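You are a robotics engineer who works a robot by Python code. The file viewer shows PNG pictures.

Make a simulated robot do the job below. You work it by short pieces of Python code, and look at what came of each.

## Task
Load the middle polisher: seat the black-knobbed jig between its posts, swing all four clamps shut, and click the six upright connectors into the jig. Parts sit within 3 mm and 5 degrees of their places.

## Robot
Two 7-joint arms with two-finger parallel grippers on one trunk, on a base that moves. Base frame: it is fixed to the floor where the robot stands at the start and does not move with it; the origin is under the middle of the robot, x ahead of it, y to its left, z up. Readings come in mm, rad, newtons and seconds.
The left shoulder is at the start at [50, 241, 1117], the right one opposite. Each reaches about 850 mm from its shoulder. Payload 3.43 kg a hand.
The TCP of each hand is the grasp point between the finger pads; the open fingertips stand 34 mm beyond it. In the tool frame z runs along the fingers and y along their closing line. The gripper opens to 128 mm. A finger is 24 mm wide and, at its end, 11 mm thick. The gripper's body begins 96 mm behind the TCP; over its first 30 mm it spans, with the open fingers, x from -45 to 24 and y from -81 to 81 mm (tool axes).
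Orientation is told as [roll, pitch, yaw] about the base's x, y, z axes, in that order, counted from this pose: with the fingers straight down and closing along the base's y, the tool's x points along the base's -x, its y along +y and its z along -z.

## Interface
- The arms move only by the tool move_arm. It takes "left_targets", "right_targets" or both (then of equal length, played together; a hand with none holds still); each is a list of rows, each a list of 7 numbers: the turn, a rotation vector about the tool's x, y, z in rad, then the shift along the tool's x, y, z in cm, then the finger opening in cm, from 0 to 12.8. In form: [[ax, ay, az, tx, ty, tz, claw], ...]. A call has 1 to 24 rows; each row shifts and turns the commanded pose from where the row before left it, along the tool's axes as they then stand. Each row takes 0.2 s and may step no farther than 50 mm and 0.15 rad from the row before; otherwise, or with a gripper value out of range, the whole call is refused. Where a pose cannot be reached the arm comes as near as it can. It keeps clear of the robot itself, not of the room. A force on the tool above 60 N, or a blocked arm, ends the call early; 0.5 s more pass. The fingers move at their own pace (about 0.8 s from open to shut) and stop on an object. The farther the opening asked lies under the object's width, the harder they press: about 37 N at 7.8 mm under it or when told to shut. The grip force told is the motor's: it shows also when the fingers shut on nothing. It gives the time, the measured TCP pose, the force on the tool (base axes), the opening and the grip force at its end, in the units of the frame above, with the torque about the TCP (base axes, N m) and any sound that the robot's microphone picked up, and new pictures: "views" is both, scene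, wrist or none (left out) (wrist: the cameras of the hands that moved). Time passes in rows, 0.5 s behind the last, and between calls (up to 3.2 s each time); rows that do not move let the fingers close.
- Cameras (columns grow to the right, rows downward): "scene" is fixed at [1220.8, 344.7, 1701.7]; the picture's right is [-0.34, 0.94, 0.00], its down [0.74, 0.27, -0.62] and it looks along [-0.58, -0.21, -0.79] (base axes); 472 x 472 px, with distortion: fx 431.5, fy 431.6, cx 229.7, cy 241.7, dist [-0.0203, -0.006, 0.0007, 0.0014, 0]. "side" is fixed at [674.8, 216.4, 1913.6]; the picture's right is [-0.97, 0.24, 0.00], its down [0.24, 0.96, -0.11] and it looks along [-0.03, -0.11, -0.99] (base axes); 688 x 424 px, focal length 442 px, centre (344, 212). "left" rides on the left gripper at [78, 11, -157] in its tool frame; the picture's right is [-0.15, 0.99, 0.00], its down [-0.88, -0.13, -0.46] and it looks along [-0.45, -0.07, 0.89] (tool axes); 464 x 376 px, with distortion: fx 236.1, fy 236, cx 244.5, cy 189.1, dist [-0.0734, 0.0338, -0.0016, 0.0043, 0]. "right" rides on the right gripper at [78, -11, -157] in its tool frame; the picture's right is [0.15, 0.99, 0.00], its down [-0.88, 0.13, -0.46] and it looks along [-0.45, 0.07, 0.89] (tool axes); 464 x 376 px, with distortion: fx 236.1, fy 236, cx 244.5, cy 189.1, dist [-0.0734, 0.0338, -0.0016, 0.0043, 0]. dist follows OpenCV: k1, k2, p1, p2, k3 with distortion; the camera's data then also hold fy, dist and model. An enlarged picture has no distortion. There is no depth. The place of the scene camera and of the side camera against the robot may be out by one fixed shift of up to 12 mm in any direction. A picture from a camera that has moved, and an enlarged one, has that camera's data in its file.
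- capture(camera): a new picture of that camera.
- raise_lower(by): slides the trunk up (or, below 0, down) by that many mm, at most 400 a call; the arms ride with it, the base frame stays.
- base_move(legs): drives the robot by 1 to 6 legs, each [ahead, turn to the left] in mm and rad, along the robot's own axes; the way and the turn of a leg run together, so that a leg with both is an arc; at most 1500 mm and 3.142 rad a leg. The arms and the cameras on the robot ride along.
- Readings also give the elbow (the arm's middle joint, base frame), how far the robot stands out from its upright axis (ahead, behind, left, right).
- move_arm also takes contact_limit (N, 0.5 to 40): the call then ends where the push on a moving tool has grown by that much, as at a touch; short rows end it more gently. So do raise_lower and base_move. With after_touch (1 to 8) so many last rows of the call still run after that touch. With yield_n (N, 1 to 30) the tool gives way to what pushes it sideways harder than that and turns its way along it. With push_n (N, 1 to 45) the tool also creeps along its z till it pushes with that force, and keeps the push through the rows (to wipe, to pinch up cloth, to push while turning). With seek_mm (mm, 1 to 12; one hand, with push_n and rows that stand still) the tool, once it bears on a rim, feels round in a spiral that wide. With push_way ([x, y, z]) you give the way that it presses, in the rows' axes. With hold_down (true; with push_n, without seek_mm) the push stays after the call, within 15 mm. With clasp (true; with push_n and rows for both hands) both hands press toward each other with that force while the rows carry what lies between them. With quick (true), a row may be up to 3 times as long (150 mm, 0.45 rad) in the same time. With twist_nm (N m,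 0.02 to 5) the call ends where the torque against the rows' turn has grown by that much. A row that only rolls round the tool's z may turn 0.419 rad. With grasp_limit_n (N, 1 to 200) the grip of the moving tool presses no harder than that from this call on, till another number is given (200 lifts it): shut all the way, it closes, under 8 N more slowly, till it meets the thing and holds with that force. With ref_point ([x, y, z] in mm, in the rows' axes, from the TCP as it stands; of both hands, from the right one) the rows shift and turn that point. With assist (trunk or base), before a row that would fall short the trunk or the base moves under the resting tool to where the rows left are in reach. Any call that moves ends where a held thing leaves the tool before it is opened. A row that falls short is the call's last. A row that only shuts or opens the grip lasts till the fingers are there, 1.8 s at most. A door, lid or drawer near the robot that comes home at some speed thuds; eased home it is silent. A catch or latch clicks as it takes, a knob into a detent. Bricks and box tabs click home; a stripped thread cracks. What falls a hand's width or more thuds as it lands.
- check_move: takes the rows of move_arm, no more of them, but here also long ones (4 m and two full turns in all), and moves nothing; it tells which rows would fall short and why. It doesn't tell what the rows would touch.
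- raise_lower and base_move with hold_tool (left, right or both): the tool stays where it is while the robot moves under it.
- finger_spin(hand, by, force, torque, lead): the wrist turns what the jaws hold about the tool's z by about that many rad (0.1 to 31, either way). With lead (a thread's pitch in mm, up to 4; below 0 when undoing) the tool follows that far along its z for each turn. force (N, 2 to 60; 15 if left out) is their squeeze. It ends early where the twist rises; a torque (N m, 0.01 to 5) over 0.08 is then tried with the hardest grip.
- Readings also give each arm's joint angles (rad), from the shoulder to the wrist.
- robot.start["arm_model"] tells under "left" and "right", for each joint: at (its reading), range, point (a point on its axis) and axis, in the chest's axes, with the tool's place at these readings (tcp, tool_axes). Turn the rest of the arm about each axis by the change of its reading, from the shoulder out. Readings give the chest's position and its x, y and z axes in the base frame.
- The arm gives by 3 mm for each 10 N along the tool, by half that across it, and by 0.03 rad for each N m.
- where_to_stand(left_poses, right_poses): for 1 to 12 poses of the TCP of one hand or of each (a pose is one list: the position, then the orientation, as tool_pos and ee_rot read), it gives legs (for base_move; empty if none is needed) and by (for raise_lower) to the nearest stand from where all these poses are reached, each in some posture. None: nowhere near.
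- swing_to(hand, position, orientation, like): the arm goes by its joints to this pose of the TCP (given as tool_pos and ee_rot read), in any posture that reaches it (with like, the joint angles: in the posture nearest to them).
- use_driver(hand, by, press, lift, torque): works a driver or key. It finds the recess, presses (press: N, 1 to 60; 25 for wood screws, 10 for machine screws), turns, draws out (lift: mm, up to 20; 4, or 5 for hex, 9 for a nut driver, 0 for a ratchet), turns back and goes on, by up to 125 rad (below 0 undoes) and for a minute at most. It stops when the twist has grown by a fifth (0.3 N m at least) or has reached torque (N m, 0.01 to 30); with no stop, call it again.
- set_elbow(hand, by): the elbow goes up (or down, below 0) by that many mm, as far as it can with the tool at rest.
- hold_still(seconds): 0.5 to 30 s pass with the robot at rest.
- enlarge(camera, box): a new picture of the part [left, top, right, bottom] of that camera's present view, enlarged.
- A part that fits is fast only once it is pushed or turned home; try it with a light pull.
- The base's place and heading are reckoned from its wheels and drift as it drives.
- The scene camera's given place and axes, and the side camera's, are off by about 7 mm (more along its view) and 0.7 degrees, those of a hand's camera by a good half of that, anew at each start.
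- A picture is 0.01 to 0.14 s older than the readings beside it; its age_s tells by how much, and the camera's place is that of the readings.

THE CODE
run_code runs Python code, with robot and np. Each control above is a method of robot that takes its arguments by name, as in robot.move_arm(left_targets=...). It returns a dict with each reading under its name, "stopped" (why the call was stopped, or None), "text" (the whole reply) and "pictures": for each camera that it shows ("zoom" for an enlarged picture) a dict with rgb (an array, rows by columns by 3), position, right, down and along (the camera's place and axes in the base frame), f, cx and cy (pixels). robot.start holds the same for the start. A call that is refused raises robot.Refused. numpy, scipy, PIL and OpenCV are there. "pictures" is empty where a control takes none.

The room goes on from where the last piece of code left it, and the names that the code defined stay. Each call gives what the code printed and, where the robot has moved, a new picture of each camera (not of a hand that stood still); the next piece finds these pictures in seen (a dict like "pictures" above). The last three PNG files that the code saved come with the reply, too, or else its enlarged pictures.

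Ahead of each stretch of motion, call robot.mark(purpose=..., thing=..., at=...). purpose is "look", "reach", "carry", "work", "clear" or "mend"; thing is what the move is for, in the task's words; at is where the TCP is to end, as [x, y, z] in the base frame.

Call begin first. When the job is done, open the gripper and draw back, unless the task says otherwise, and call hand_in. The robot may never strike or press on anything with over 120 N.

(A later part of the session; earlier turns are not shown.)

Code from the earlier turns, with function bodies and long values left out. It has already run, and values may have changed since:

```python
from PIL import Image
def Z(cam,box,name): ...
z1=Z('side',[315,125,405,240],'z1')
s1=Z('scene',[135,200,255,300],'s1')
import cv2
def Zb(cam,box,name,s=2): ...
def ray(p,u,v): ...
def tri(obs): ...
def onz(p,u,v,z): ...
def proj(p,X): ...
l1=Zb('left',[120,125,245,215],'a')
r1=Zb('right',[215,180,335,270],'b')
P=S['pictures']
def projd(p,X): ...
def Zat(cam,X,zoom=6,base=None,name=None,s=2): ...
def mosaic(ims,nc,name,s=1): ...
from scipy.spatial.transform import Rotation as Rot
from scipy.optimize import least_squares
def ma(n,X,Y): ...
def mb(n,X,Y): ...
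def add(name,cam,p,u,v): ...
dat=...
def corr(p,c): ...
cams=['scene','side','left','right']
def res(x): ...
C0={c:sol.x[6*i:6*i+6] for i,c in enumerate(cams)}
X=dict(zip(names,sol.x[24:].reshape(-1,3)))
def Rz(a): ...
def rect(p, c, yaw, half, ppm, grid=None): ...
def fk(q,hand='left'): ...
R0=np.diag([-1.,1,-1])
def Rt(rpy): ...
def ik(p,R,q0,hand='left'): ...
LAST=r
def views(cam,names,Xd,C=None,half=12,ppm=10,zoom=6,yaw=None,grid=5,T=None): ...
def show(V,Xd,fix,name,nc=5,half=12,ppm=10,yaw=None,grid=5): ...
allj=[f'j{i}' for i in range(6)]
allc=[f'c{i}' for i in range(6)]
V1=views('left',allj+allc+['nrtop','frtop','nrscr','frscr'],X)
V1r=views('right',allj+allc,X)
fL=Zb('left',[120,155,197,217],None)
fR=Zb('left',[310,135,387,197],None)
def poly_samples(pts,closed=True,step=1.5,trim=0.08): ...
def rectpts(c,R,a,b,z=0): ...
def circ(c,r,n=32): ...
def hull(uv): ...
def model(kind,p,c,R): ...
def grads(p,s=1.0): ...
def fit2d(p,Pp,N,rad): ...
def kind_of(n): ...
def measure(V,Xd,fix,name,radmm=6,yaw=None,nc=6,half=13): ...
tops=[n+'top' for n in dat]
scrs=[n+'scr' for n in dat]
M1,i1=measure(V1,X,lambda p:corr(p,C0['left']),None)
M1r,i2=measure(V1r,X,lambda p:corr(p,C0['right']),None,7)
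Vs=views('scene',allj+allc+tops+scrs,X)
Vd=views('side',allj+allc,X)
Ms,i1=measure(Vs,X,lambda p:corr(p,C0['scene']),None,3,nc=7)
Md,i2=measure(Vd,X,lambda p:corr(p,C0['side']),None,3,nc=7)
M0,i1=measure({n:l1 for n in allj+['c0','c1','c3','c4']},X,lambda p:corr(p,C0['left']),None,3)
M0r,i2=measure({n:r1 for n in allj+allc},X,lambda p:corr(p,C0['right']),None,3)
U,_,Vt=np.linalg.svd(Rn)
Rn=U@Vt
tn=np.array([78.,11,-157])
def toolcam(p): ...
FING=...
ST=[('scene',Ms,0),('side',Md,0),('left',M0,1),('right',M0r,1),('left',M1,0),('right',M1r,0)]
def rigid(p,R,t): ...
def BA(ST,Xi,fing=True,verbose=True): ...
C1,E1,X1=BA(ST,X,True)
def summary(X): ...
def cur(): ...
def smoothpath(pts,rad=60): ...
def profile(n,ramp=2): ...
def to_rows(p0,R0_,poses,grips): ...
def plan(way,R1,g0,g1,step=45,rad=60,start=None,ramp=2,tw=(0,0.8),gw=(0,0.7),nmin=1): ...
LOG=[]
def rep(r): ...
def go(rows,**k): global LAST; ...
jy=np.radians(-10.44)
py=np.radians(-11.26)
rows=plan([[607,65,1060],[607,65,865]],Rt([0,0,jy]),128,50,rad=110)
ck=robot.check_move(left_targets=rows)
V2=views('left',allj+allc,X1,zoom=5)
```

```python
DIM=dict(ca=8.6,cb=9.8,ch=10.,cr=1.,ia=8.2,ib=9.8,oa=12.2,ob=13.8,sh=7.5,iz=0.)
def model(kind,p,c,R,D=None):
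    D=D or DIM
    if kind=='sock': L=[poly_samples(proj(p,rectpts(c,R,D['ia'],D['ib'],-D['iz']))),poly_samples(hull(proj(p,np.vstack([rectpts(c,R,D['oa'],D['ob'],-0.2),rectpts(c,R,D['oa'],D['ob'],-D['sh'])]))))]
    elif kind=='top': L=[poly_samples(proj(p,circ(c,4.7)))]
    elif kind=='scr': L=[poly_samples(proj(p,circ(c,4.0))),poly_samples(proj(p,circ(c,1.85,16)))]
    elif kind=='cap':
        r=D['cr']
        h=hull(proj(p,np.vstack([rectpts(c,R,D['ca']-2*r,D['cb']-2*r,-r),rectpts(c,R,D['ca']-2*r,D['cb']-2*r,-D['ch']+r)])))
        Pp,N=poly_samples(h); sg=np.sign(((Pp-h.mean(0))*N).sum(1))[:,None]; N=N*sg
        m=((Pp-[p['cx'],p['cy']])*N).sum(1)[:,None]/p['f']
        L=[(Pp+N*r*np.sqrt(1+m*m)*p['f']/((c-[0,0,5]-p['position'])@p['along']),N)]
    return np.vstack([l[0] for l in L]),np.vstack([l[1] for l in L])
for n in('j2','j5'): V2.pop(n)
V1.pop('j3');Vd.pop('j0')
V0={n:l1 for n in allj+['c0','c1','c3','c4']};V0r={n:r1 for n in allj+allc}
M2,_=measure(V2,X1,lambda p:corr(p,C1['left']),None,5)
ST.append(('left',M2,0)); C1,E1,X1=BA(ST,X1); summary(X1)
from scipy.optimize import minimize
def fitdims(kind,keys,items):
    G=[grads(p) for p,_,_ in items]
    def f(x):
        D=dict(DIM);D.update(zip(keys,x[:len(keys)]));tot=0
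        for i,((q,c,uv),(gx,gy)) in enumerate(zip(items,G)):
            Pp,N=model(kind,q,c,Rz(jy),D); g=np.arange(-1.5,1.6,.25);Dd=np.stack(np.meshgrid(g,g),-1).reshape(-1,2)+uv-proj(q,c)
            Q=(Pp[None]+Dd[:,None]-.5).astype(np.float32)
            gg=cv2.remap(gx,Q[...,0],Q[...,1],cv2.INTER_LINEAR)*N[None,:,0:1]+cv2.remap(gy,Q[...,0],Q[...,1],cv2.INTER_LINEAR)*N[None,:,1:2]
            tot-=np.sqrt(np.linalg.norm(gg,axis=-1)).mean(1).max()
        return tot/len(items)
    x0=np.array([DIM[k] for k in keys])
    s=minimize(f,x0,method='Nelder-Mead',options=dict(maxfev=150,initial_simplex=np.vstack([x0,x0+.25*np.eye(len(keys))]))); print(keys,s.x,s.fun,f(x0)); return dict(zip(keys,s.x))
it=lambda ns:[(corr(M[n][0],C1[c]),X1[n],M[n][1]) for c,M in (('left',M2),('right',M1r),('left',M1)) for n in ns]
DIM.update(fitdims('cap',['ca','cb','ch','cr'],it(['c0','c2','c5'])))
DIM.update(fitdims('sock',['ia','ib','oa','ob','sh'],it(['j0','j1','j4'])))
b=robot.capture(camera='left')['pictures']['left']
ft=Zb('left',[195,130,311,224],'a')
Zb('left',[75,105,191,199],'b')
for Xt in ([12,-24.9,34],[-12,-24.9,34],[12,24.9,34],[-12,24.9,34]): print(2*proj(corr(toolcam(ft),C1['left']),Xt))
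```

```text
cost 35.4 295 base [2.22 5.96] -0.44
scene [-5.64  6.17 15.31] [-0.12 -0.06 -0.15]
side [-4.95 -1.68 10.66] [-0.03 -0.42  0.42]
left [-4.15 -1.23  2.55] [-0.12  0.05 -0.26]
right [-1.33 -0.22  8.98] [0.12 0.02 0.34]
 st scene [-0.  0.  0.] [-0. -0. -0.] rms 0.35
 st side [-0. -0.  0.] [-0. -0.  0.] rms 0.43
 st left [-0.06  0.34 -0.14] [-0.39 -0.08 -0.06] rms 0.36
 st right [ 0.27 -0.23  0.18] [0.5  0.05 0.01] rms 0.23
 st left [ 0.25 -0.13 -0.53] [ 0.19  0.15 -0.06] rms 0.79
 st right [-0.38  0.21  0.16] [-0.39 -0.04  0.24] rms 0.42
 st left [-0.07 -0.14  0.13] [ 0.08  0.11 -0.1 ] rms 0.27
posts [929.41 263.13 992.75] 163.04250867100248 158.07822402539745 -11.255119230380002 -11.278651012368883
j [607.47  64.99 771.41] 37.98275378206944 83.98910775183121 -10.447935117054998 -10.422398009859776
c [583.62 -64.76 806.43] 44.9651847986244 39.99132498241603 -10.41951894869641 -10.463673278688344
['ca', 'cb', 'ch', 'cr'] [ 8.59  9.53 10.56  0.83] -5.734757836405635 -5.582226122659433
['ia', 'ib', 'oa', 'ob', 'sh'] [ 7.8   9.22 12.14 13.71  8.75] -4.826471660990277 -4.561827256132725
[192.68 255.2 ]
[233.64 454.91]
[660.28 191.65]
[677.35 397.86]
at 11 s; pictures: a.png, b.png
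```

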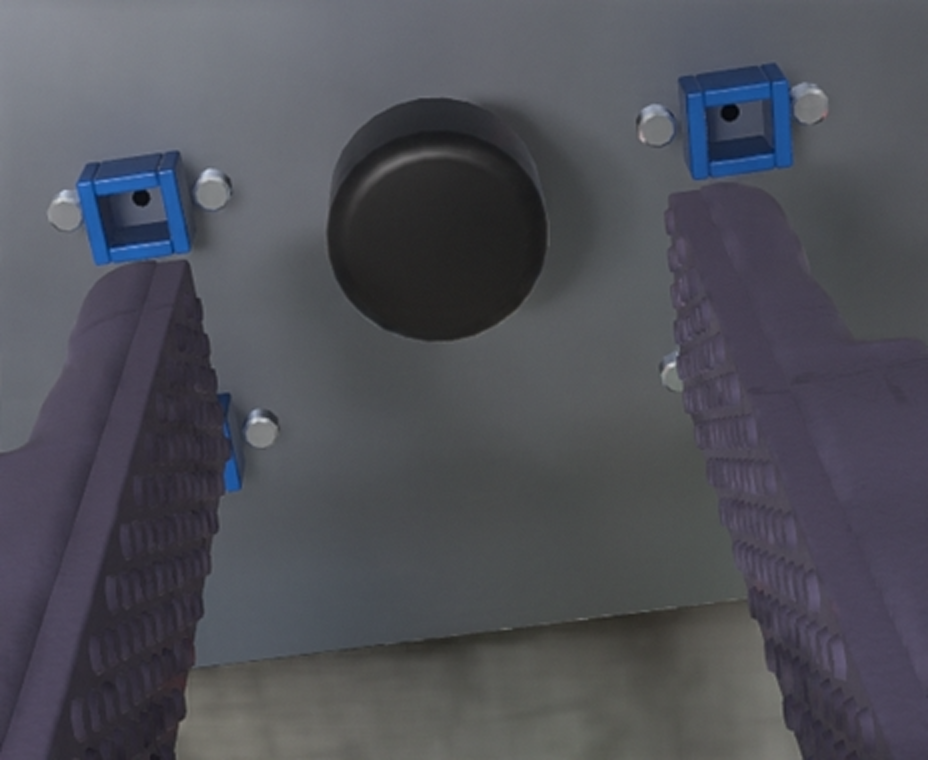

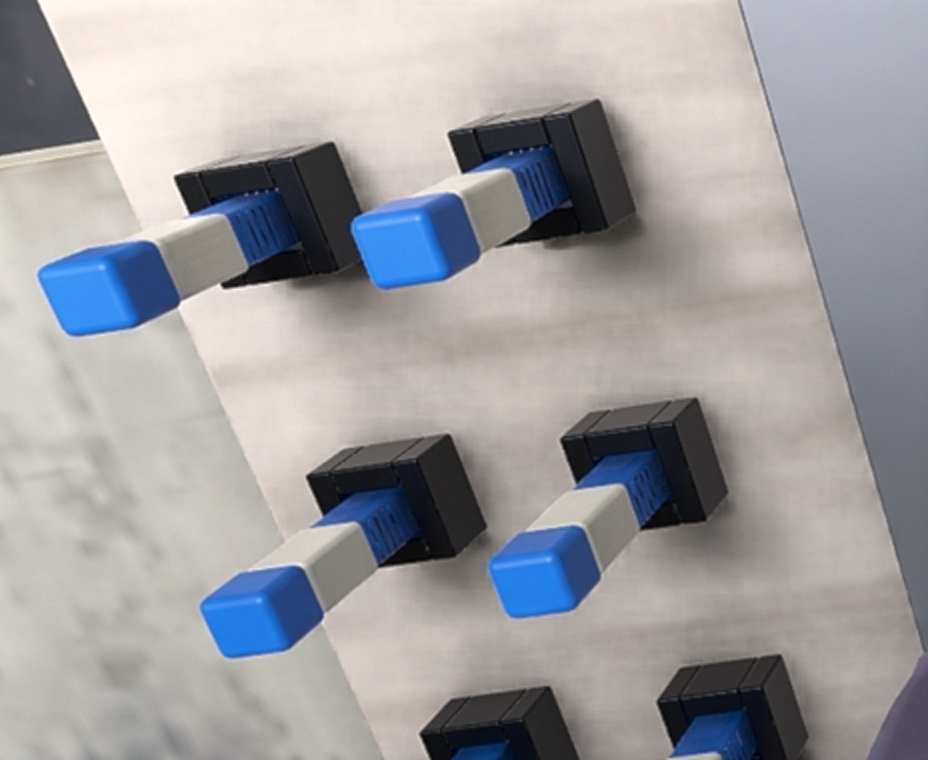

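```python
def tcp_from(p,e=np.zeros(6)):
    q=corr(p,e); R=np.stack([q['right'],q['down'],q['along']],1)@Rn.T
    U,_,Vt=np.linalg.svd(R);R=U@Vt
    return q['position']-R@tn,R
def rpy(R): return Rot.from_matrix(R@R0).as_euler('xyz')
def localize(M,Xd,sp=.7,sr=.001):
    def f(e): return np.r_[np.concatenate([(proj(corr(corr(p,e),C1['left']),Xd[n])-uv)/.7 for n,(p,uv,_) in M.items()]),e[:3]/sp,e[3:]/sr]
    s=least_squares(f,np.zeros(6),x_scale='jac',loss='soft_l1',f_scale=2); p=list(M.values())[0][0]
    t,R=tcp_from(p,s.x); print('loc',t,(1000*rpy(R)).round(1),'e',s.x[:3],1000*s.x[3:],'res',(s.fun[:-6]*.7).round(1))
    return t,R,s.x
ST=[(c,measure(V,X1,fx,None,5 if c in('left','right') else 1.2)[0],o) for c,V,o,fx in [
 ('scene',Vs,0,lambda p:corr(p,C1['scene'])),('side',Vd,0,lambda p:corr(p,C1['side'])),
 ('left',V0,1,lambda p:corr(p,C1['left'])),('right',V0r,1,lambda p:corr(p,C1['right'])),
 ('left',V1,0,lambda p:corr(p,C1['left'])),('right',V1r,0,lambda p:corr(p,C1['right'])),('left',V2,0,lambda p:corr(p,C1['left']))]]
FING=[(p,uv,[np.sign(x)*11.6,np.sign(y)*64.5,34]) for p,uv,(x,y,z) in FING]+[(ft,np.array([189,260])/2,[11.6,-25.4,34]),(ft,np.array([668,193])/2,[11.6,25.4,34])]
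C1,E1,X1=BA(ST,X1); summary(X1)
for p,uv,Xt in FING: print(onz(corr(toolcam(p),C1['left']),*uv,34))
t,R,e=localize(ST[-1][1],X1)
jc=np.mean([X1[n] for n in allj],0)
assert np.linalg.norm(jc-[607.5,65,771.4])<2
tgt=np.r_[jc[:2],jc[2]+40]
rows=plan([tgt],Rt([0,0,jy]),50,38,step=25,start=(t,R),ramp=1)+[[0,0,0,0,0,0,3.8],[0,0,0,0,0,0,0]]
go(rows,views='wrist')
V3=views('left',['j0','j3']+allc,X1,zoom=5)
M3,_=measure(V3,X1,lambda p:corr(p,C1['left']),'a',3)
t,R,e=localize({n:M3[n] for n in allc},X1)
localize({n:M3[n] for n in ['j0','j3']},X1)
```

```text
cost 24.5 299 base [2.37 6.1 ] -0.43
scene [-5.69  5.23 15.12] [-0.11 -0.06 -0.16]
side [-4.86 -2.1   9.87] [-0.04 -0.41  0.41]
left [-4.04 -1.15  1.43] [-0.13  0.01 -0.27]
right [-1.41 -0.26  8.04] [0.1  0.02 0.34]
 st scene [-0.  0.  0.] [-0. -0. -0.] rms 0.31
 st side [-0. -0.  0.] [-0. -0.  0.] rms 0.37
 st left [-0.05  0.3  -0.1 ] [-0.32 -0.09 -0.07] rms 0.26
 st right [ 0.25 -0.23  0.24] [0.56 0.06 0.04] rms 0.2
 st left [ 0.18 -0.16 -0.62] [0.06 0.16 0.07] rms 0.42
 st right [-0.37  0.21  0.1 ] [-0.47 -0.04  0.21] rms 0.36
 st left [-0.06 -0.05  0.2 ] [ 0.1   0.06 -0.24] rms 0.25
posts [928.95 263.05 993.97] 162.95316553756334 157.9783142214636 -11.252088940796709 -11.272094473577804
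j [607.2   65.01 773.  ] 37.96483085570014 83.94468983373677 -10.443293013511964 -10.424254268790282
c [583.34 -64.7  808.01] 44.96978015971439 39.9595752998767 -10.410654204863164 -10.415061022502083
[ 11.64 -64.66  34.  ]
[-11.82 -64.72  34.  ]
[11.5  64.73 34.  ]
[-11.46  64.55  34.  ]
[ 11.53 -25.55  34.  ]
[11.75 25.82 34.  ]
loc [605.48  65.22 865.25] [   1.7    0.4 -188.1] e [-0.05 -0.05  0.2 ] [ 0.07  0.05 -0.21] res [-0.  -0.1  0.  -0.   0.1 -0.1 -0.1 -0.1  0.1  0.1 -0.1  0.2  0.1 -0.2
  0.2  0.1 -0.1  0.1 -0.2  0. ]
t 13.2 stop None pos [607.7, 65.4, 812.2] rot [0.002, -0.001, -0.18] F [-0.5, 0.1, -0.3] M [0.06, 0.04, 0.02] w 27.2 36.6
   q [1.539, 0.644, -2.19, 2.194, -2.0, 1.086, -0.932] elbow [786.0, 258.6, 1199.8] chest [282.0, 148.2, 1215.7]
   >> left joints allow a turn about the tool's z of: [2.269, -4.189]
loc [607.89  64.64 812.43] [   1.5   -0.1 -179.6] e [-0.09 -1.18 -0.09] [0.62 0.04 0.24] res [-0.1 -0.3 -0.2 -0.1  0.4 -0.2 -0.1  0.2  0.1  0.3 -0.  -0. ]
loc [607.77  64.85 812.8 ] [   1.4   -0.3 -179.6] e [ 0.08 -1.2  -0.49] [ 0.43 -0.03  0.25] res [-0.1 -0.3  0.1  0.1]
at 13 s; pictures: scene, left, side, a.png
```

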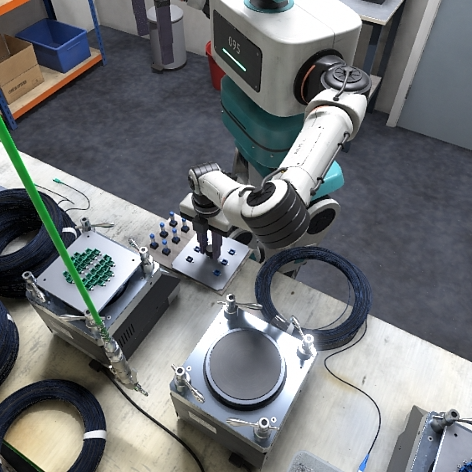

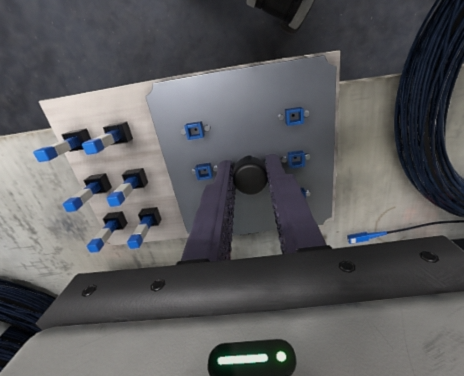

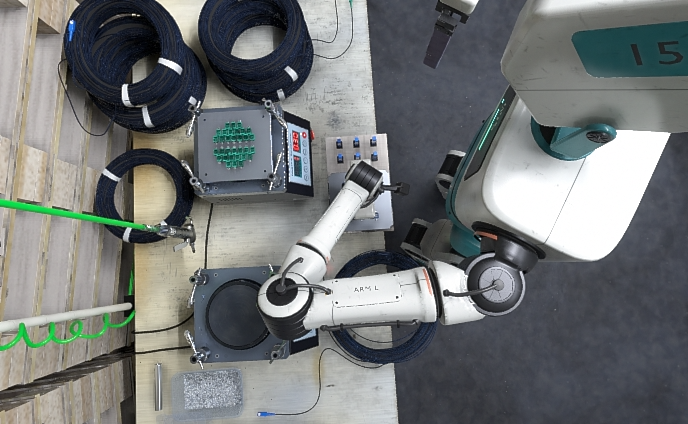

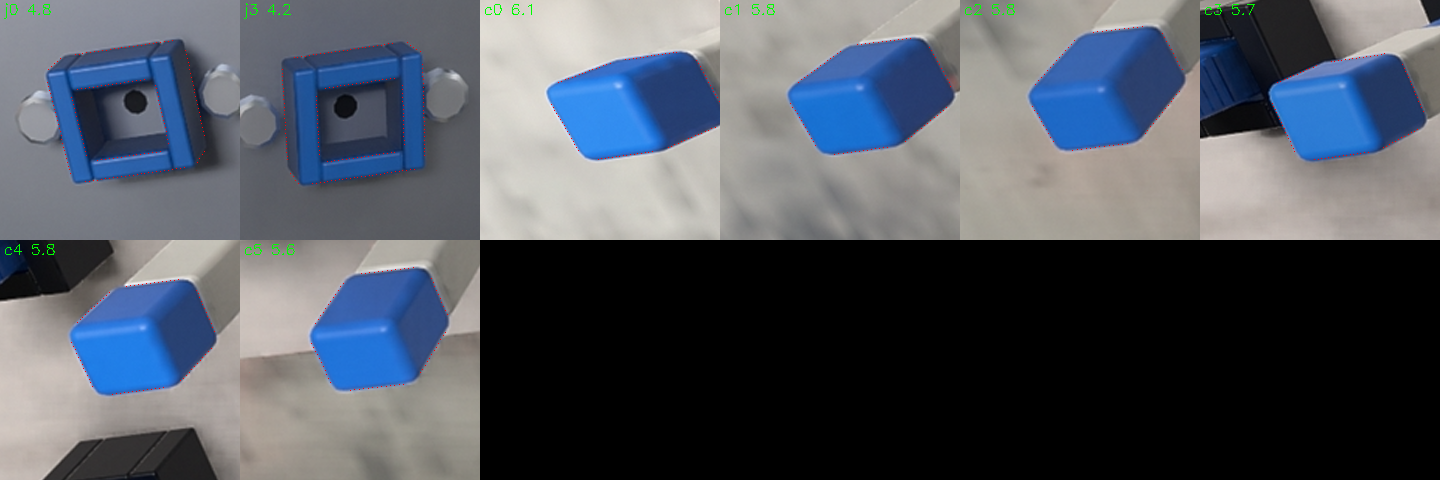

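```python
ST.append(('left',{n:M3[n] for n in allc},0))
pc=np.mean([X1[n] for n in tops],0)
rows=plan([t+[0,0,50],[632,112,1090],[pc[0],pc[1],1090],[pc[0],pc[1],1060]],Rt([0,0,py]),0,0,step=40,start=(t,R),rad=[25,75,40])
print(len(rows),robot.check_move(left_targets=rows)['text'])
robot.mark(purpose='carry',thing='black-knobbed jig',at=[float(pc[0]),float(pc[1]),1013])
go(rows,views='wrist')
JL={f'j{i}':np.array([38.*(i%3-1),42.*(2*(i//3)-1),0]) for i in range(6)}
p=robot.capture(camera='left')['pictures']['left']; t,R=tcp_from(p); print(t,rpy(R)*1000)
Xh={n:t+R@R0@(v+[-.5,0,-40]) for n,v in JL.items()}; Xh.update({n:X1[n] for n in tops+scrs})
V4=views('left',['j0','j3','j1','j4','nrtop','nltop','frtop','fltop'],Xh,zoom=5)
M4,_=measure(V4,Xh,lambda p:corr(p,C1['left']),'a',4,yaw=py,nc=4,half=18)
```

```text
18 every row is in reach
t 18.0 stop None pos [929.8, 263.9, 1059.8] rot [-0.008, 0.0, -0.196] F [-0.1, 0.0, -13.1] M [-0.03, -0.01, 0.0] w 27.2 36.9
   q [2.066, 1.412, -1.887, 1.58, -1.487, 1.738, -2.45] elbow [726.3, 482.3, 1240.4] chest [284.1, 147.8, 1216.7]
   >> left joints allow a turn about the tool's z of: [0.524, -5.411]
[ 929.05  265.34 1060.56] [  -8.83    1.85 -194.33]
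at 18 s; pictures: scene, left, side, a.png
```

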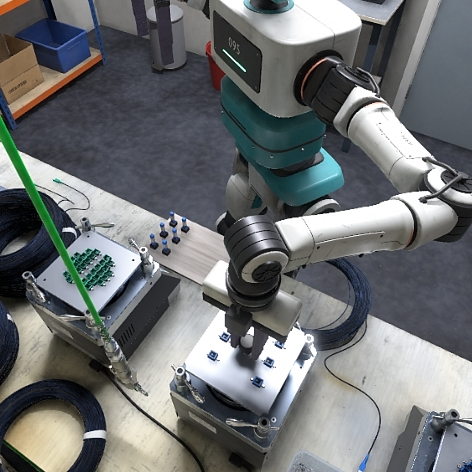

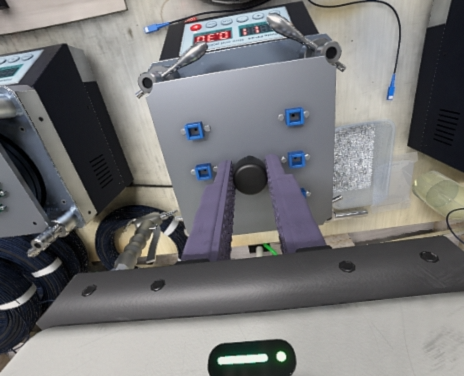

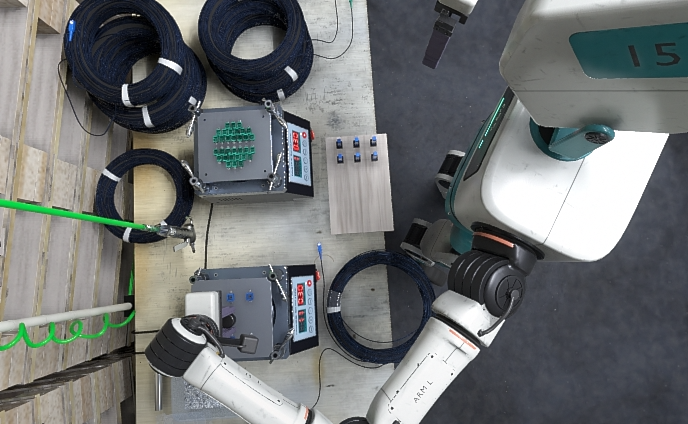

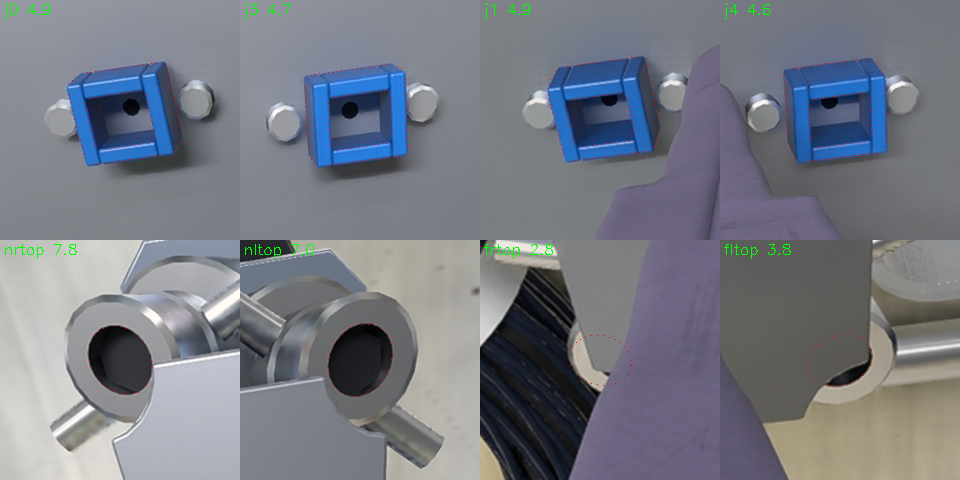

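```python
t,R,e=localize({n:M4[n] for n in ('nrtop','nltop')},X1)
def jigpose(obs,c0,y0):
    def f(x):
        Rj=Rot.from_euler('xyz',x[3:]).as_matrix()
        return np.r_[np.concatenate([(proj(q,x[:3]+Rj@JL[n])-uv) for n,q,uv in obs]),x[3:5]/0.05]
    s=least_squares(f,np.r_[c0,0,0,y0],x_scale='jac',loss='soft_l1'); print('jig',s.x[:3],np.degrees(s.x[3:]),'res',s.fun.round(1)); return s.x
obsL=[(n,corr(corr(M4[n][0],e),C1['left']),M4[n][1]) for n in('j0','j1','j3','j4')]
jp=jigpose(obsL,t-[0,0,40],py)
Xh.update({n:jp[:3]+Rot.from_euler('xyz',jp[3:]).as_matrix()@v for n,v in JL.items()})
Ma,i1=measure(views('scene',['j2','j3','j4','j5','j1'],Xh),Xh,lambda p:corr(p,C1['scene']),None,1.5,yaw=py,nc=5)
Mb,i2=measure(views('side',['j0','j1'],Xh),Xh,lambda p:corr(p,C1['side']),None,1.5,yaw=py,nc=5)
mosaic(i1+i2,5,'a')
obsF=[(n,corr(Ma[n][0],C1['scene']),Ma[n][1]) for n in ('j2','j3','j4','j5')]+[(n,corr(Mb[n][0],C1['side']),Mb[n][1]) for n in Mb]
jp2=jigpose(obsF,t-[0,0,40],py); print(pc,np.degrees(py))
Zb('scene',[165,285,325,455],'b')
```

```text
loc [ 929.33  264.1  1059.29] [  -9.2    1.7 -194.8] e [-0.97 -0.02  1.45] [-0.21 -0.56  0.23] res [ 0.1 -0.3 -0.3  0.2]
jig [ 928.8   263.8  1019.31] [ -0.67  -0.01 -11.27] res [-0.  -0.   0.1 -0.  -0.  -0.  -0.   0.  -0.2 -0. ]
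jig [ 928.85  263.56 1018.65] [ -0.44  -0.34 -11.34] res [-0.2  0.  -0.  -0.2  0.1  0.3  0.  -0.1  0.1 -0.  -0.   0.1 -0.2 -0.1]
[928.95 263.05 993.97] -11.26
at 18 s; pictures: a.png, b.png
```

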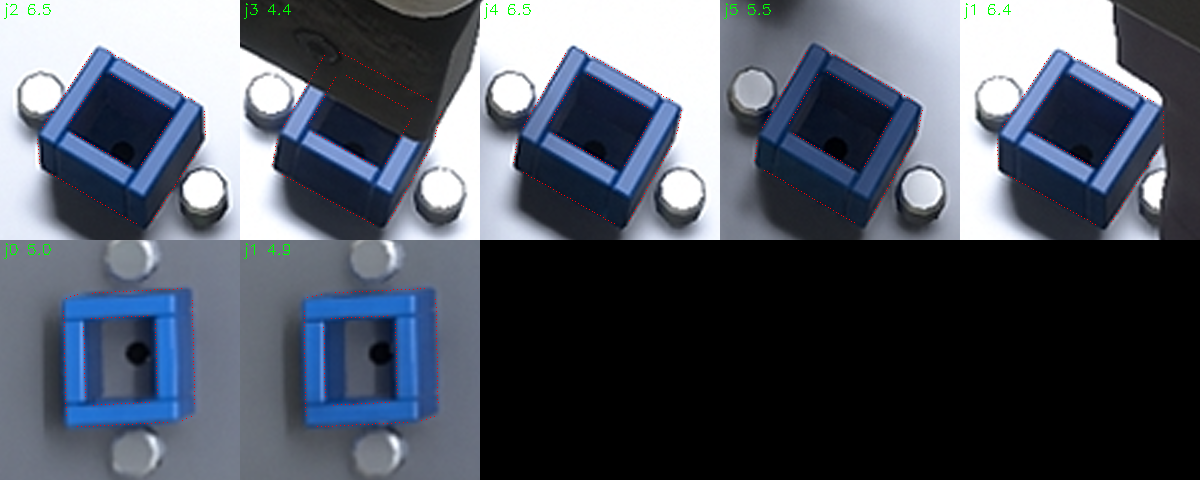

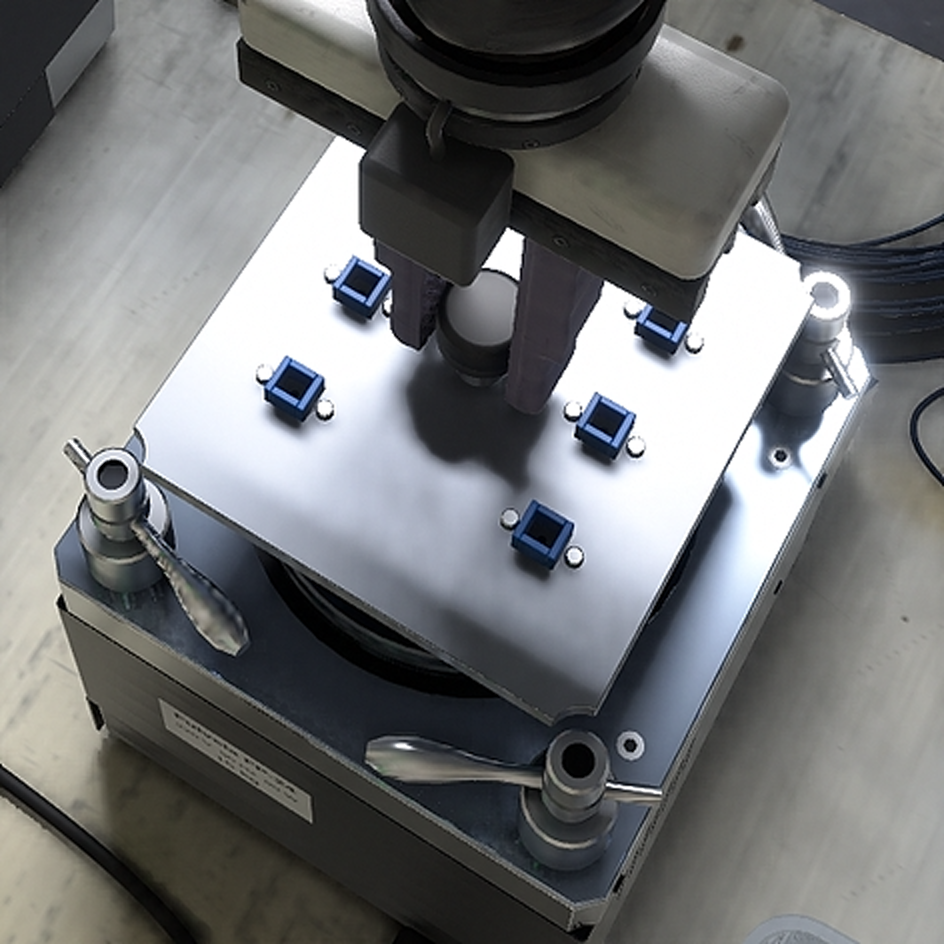

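```python
R1=Rt([0,0.002,-0.1945]); xy=t[:2]+[0.1,-1.0]
dzs=[4,9,14,19,24,29,34,39,42.5,45,47,48.5,50,51.5,53]
rows=to_rows(t,R,[(np.r_[xy,t[2]-d],R1) for d in dzs],[0]*len(dzs))
go(rows,contact_limit=10,views='wrist')
p=robot.capture(camera='left')['pictures']['left']; t,R=tcp_from(p)
Xh.update({n:t+R@R0@(v+[-.5,0,-40]) for n,v in JL.items()})
V5=views('left',['j0','j3','j1','j4','nrtop','nltop','frtop','fltop'],Xh,zoom=5)
M5,_=measure(V5,Xh,lambda p:corr(p,C1['left']),'a',4,yaw=py,nc=4,half=22)
t,R,e=localize({n:M5[n] for n in ('nrtop','nltop','frtop','fltop') if M5[n][2]>4},X1)
jp=jigpose([(n,corr(corr(M5[n][0],e),C1['left']),M5[n][1]) for n in('j0','j1','j3','j4')],t-[0,0,40],py)
Zb('scene',[165,285,325,455],'b')
```

```text
t 21.2 stop stopped in row 14 (left hand): the force on the tool changed by as much as was asked; the commanded pose now lies on the row's line, as far along as the tool got pos [930.7, 263.1, 1015.5] rot [0.005, 0.0, -0.194] F [0.6, 1.4, -10.1] M [-0.05, -0.03, 0.02] w 27.2 37.6
   q [2.056, 1.422, -2.007, 1.606, -1.503, 1.614, -2.442] elbow [724.2, 482.4, 1236.8] chest [283.8, 147.8, 1217.0]
   >> left joints allow a turn about the tool's z of: [0.524, -5.411]
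   >> stopped in row 14 (left hand): the force on the tool changed by as much as was asked; the commanded pose now lies on the row's line, as far along as the tool got
loc [ 929.12  263.69 1015.44] [   1.9    1.7 -194. ] e [-0.72 -0.28  0.2 ] [-0.17 -0.25  0.63] res [ 0.3 -0.1 -0.1 -0.2 -0.3  0.4]
jig [928.68 263.85 975.45] [ -0.17  -0.03 -11.25] res [-0.  -0.   0.  -0.  -0.   0.   0.  -0.  -0.1 -0. ]
at 21 s; pictures: scene, left, side, a.png, b.png
```

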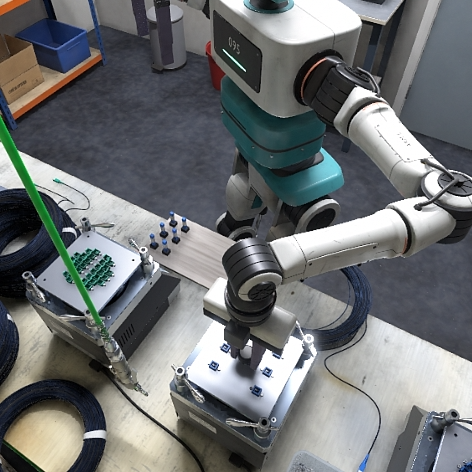

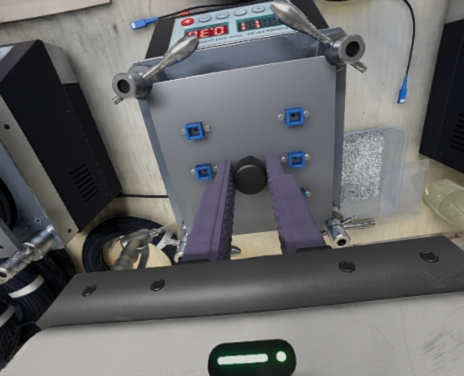

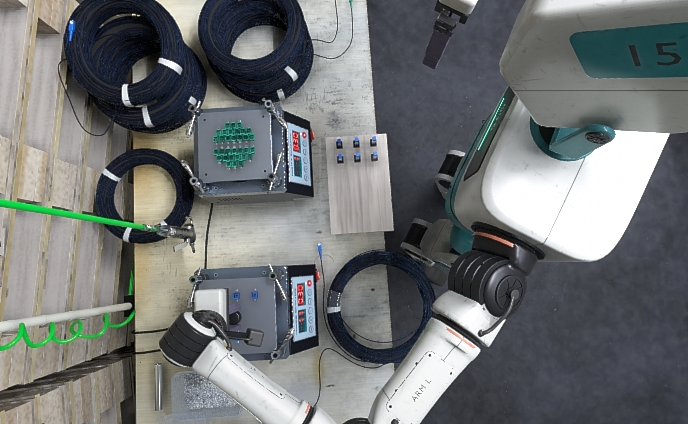

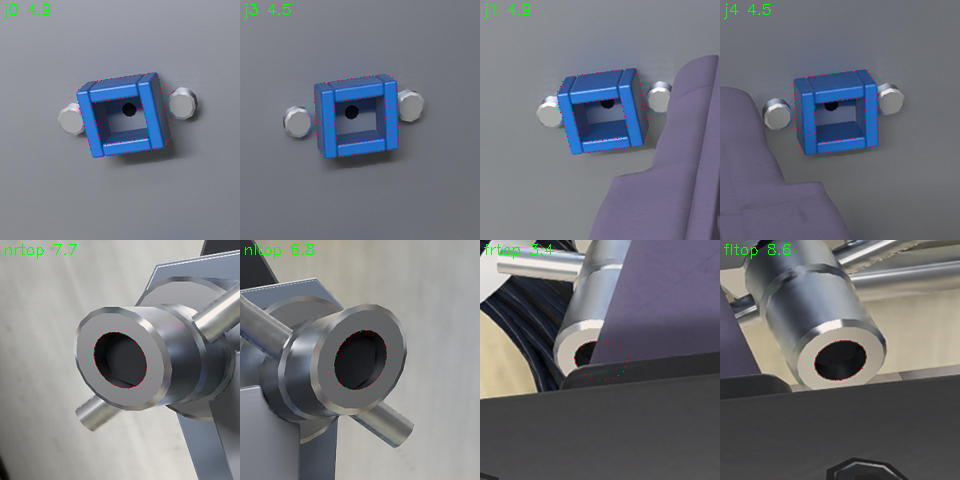

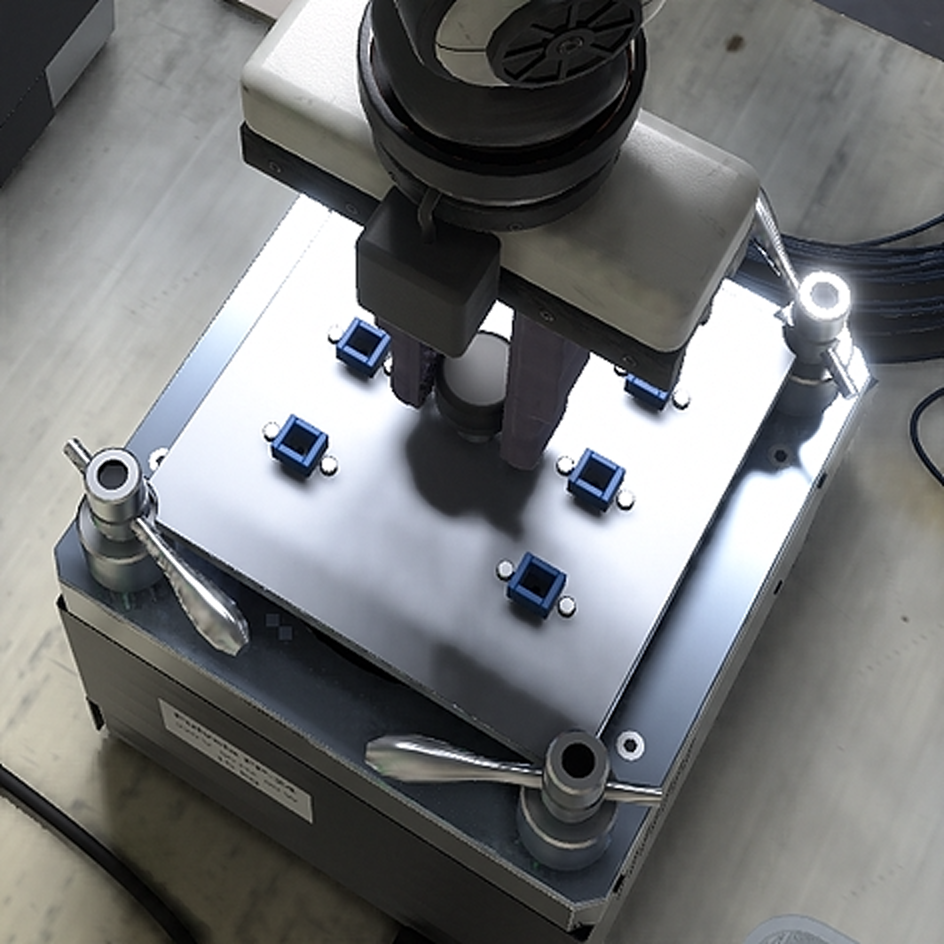

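```python
ST.append(('left',{n:M5[n] for n in ('nrtop','nltop','fltop')},0)); ST.append(('left',{n:M4[n] for n in ('nrtop','nltop')},0))
e5=e.copy()
la=Zb('left',[100,25,210,114],'a'); lb=Zb('left',[262,0,372,89],'b')
sa=Zb('scene',[165,362,221,418],'c')
```

```text
at 21 s; pictures: a.png, b.png, c.png
```

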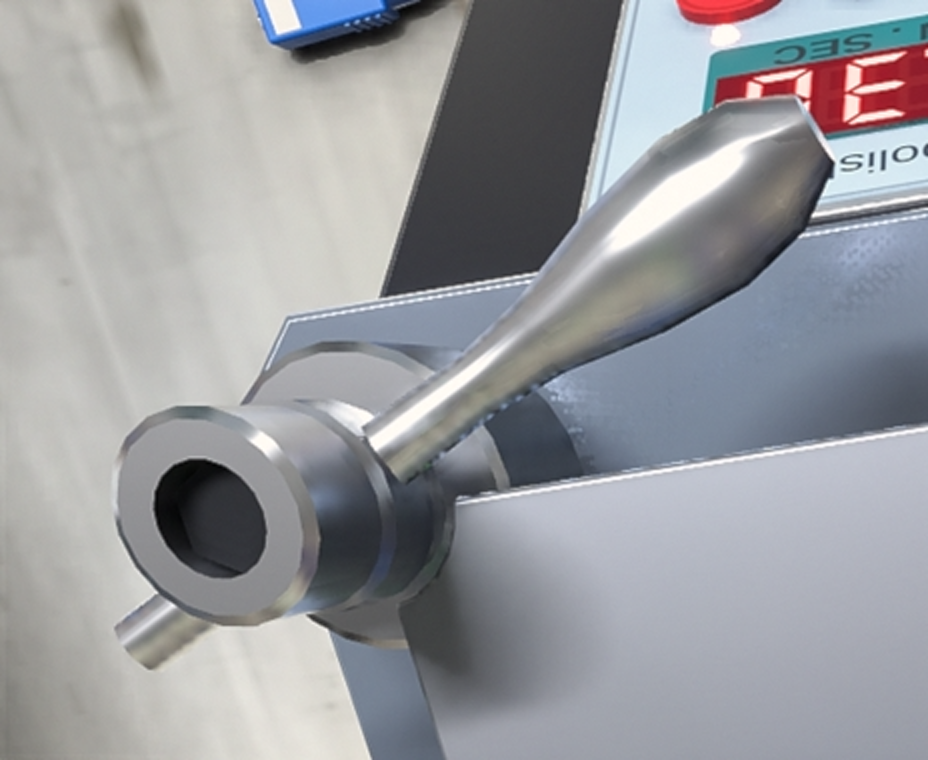

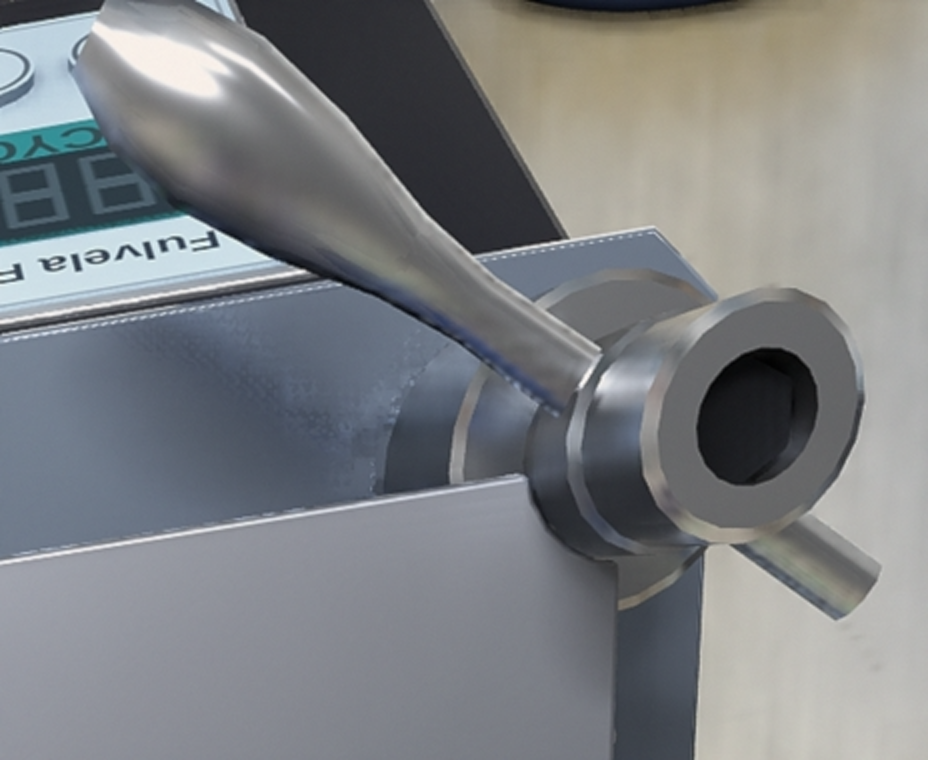

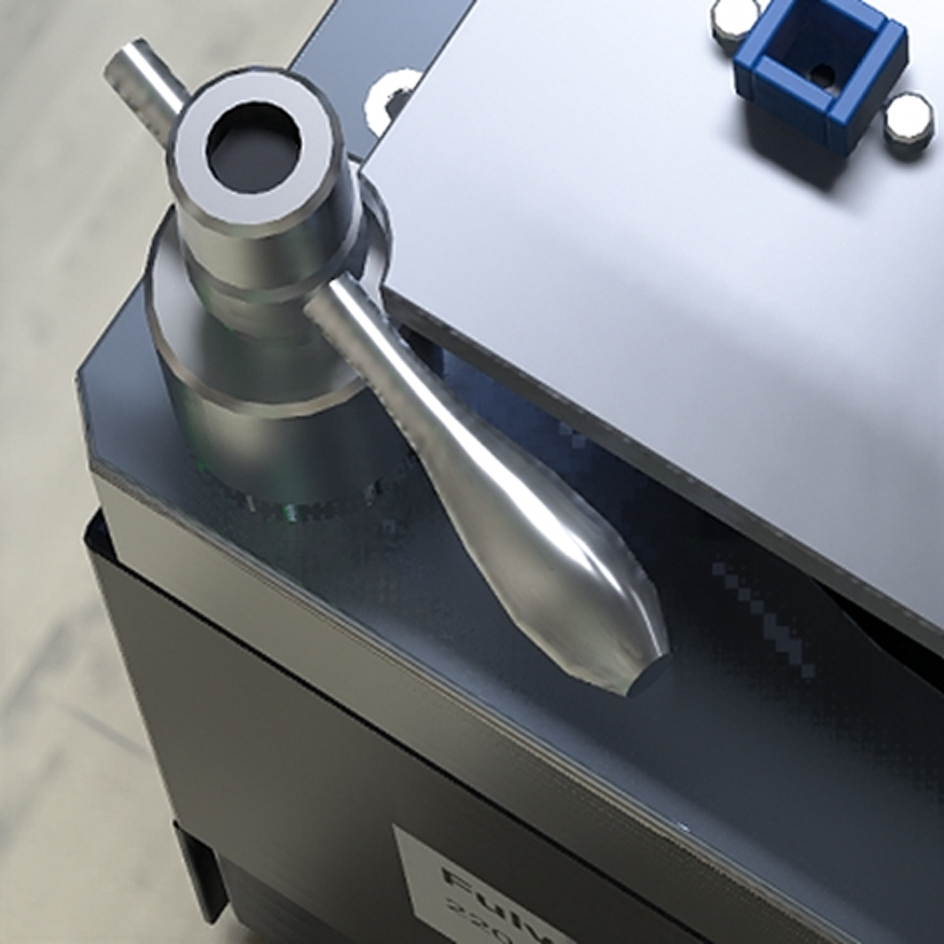

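```python
qa=corr(corr(la,e5),C1['left']);qb=corr(corr(lb,e5),C1['left']);qs=corr(sa,C1['scene'])
def ob(n,k):
    A,B=dat[n][k]; a_=ma(n,*A);b_=mb(n,*B)
    return [(corr(a_[0],C1['scene']),*a_[1:]),(corr(b_[0],C1['side']),*b_[1:])]
ex={('nr','tip'):[(qa,816/2,130/2)],('nr','pin'):[(qa,133/2,649/2)],('nl','tip'):[(qb,90/2,37/2)],('nl','pin'):[(qb,859/2,593/2)]}
LV={}
for n in dat:
    for k in('tip','pin'):
        Xp,er=tri(ob(n,k)+ex.get((n,k),[])); d=Rz(-py)@(Xp-X1[n+'top']); LV[n,k]=d
        print(n,k,Xp,np.round(er,2),'r',np.hypot(*d[:2]).round(1),'ang',np.degrees(np.arctan2(d[1],d[0])).round(1))
print('plate top corner fr', Rz(-py)@(onz(qs,384/2,287/2,966.7)-jp[:3]),Rz(-py)@(onz(qs,359/2,170/2,966.7)-jp[:3]))
print('plate top corner nr', Rz(-py)@(onz(qa,456/2,499/2,966.7)-jp[:3]),Rz(-py)@(onz(qa,398/2,606/2,966.7)-jp[:3]))
print('plate top corner nl', Rz(-py)@(onz(qb,525/2,474/2,966.7)-jp[:3]),Rz(-py)@(onz(qb,618/2,562/2,966.7)-jp[:3]))
ims=[]
for q,n in((qa,'nr'),(qb,'nl'),(qs,'fr')):
    ims.append(rect(q,np.r_[X1[n+'top'][:2],960.5],py,22,10,5))
    cv2.circle(ims[-1],(220,220),135,(0,255,0),1)
mosaic(ims,3,'a')
# tray top height from start pictures
print('tray',tri([(corr(z1,C1['side']),237,404),(corr(s1,C1['scene']),342,413)]))
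```

```text
nr tip [822.2  259.48 973.29] [0.16 0.67 0.57] r 59.1 ang 112.4
nr pin [838.55 176.64 970.27] [0.27 0.48 0.48] r 25.3 ang -67.5
nl tip [820.88 316.83 972.94] [0.94 0.79 0.46] r 58.9 ang -126.5
nl pin [882.93 372.83 971.19] [0.1  0.3  0.31] r 24.7 ang 52.9
fr tip [1021.17  221.73  971.85] [0.11 0.11] r 59.0 ang 73.2
fr pin [981.64 147.51 970.89] [0.19 0.19] r 25.1 ang -106.7
fl tip [1036.44  266.25  970.73] [0.06 0.06] r 59.6 ang -67.0
fl pin [1019.06  349.12  970.62] [0.01 0.01] r 25.1 ang 113.3
plate top corner fr [ 79.55 -68.26  -8.75] [ 70.85 -77.35  -8.75]
plate top corner nr [-79.86 -68.3   -8.75] [-71.16 -77.3   -8.75]
plate top corner nl [-79.91  68.4   -8.75] [-71.41  77.19  -8.75]
tray (array([702.77, 131.69, 756.35]), [0.0721614670505741, 0.07216146705057688])
at 21 s; pictures: a.png
```

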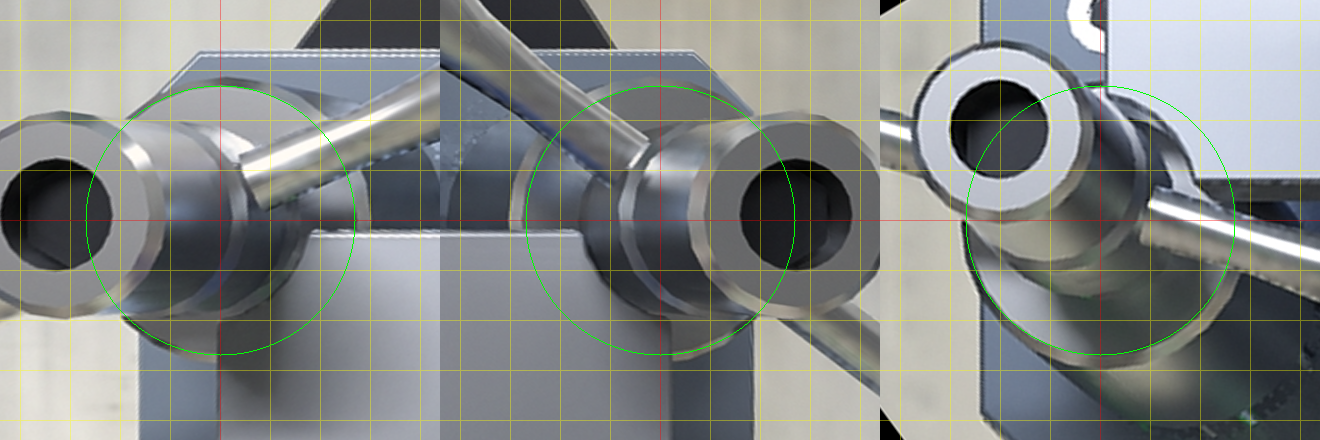

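```python
g1=Zb('scene',[70,300,170,410],'a'); g2=Zb('side',[120,200,220,270],None)
G1=corr(g1,C1['scene']);G2=corr(g2,C1['side'])
for nm,A,B in [('nozzle',(704,812),(975,636)),('spring top',(293,188),(362,330)),('trigger',(600,598),(735,598)),('hook',(391,570),(891,214)),('nut',(405,430),(660,372))]:
    Xg,er=tri([(G1,A[0]/2,A[1]/2),(G2,B[0]/2,B[1]/2)]); print(nm,Xg,Rz(-py)@(Xg-pc),np.round(er,1))
# hose line from two planes
def plane(p,a,b):
    o,d1=ray(p,*a);_,d2=ray(p,*b);n=np.cross(d1,d2);return n,n@o
n1,d1=plane(corr(P['scene'],C1['scene']),(100,325),(2,132)); n2,d2=plane(corr(P['side'],C1['side']),(140,227),(2,203))
for z in(1100,1200,1300,1400):
    xy=np.linalg.solve(np.array([n1[:2],n2[:2]]),[d1-n1[2]*z,d2-n2[2]*z]); print(z,xy,Rz(-py)@(np.r_[xy,z]-pc))
h1=Zb('scene',[190,205,330,345],'b'); h2=Zb('side',[135,270,275,390],'c')
def draw(p,boxes,name):
    im=cv2.resize(p['rgb'],None,fx=2,fy=2)
    for (x0,x1),(y0,y1),(z0,z1_) in boxes:
        cs=np.array([[x,y,z] for x in(x0,x1) for y in(y0,y1) for z in(z0,z1_)])@R.T+t; uv=(2*proj(p,cs)).astype(int)
        for i in range(8):
            for k in(1,2,4):
                if not i&k: cv2.line(im,tuple(map(int,uv[i])),tuple(map(int,uv[i|k])),(255,0,0),1)
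    Image.fromarray(im).save(name+'.png')
BOX=[((-26,26),(-68,68),(-150,-96)),((-45,-24),(-16,16),(-130,-96)),((40,98),(-12,34),(-185,-150)),((-12,12),(-25,25),(-96,34))]
draw(corr(h1,C1['scene']),BOX,'b');draw(corr(h2,C1['side']),BOX,'c')
```

```text
nozzle [1019.54  102.61  877.08] [ 120.16 -139.66 -116.89] [0.1 0.1]
spring top [1012.25   65.01 1131.93] [ 120.36 -177.96  137.96] [0.3 0.3]
trigger [1018.45   99.24  995.47] [ 119.75 -143.18    1.49] [0.2 0.2]
hook [1005.46   26.6   916.51] [ 121.2  -216.95  -77.46] [0.1 0.1]
nut [1011.07   62.54 1029.28] [ 119.69 -180.61   35.3 ] [1.5 1.5]
1100 [1012.68   65.22] [ 120.75 -177.67  106.03]
1200 [1012.57   65.13] [ 120.65 -177.77  206.03]
1300 [1012.45   65.05] [ 120.55 -177.88  306.03]
1400 [1012.34   64.97] [ 120.46 -177.98  406.03]
at 21 s; pictures: a.png, b.png, c.png
```

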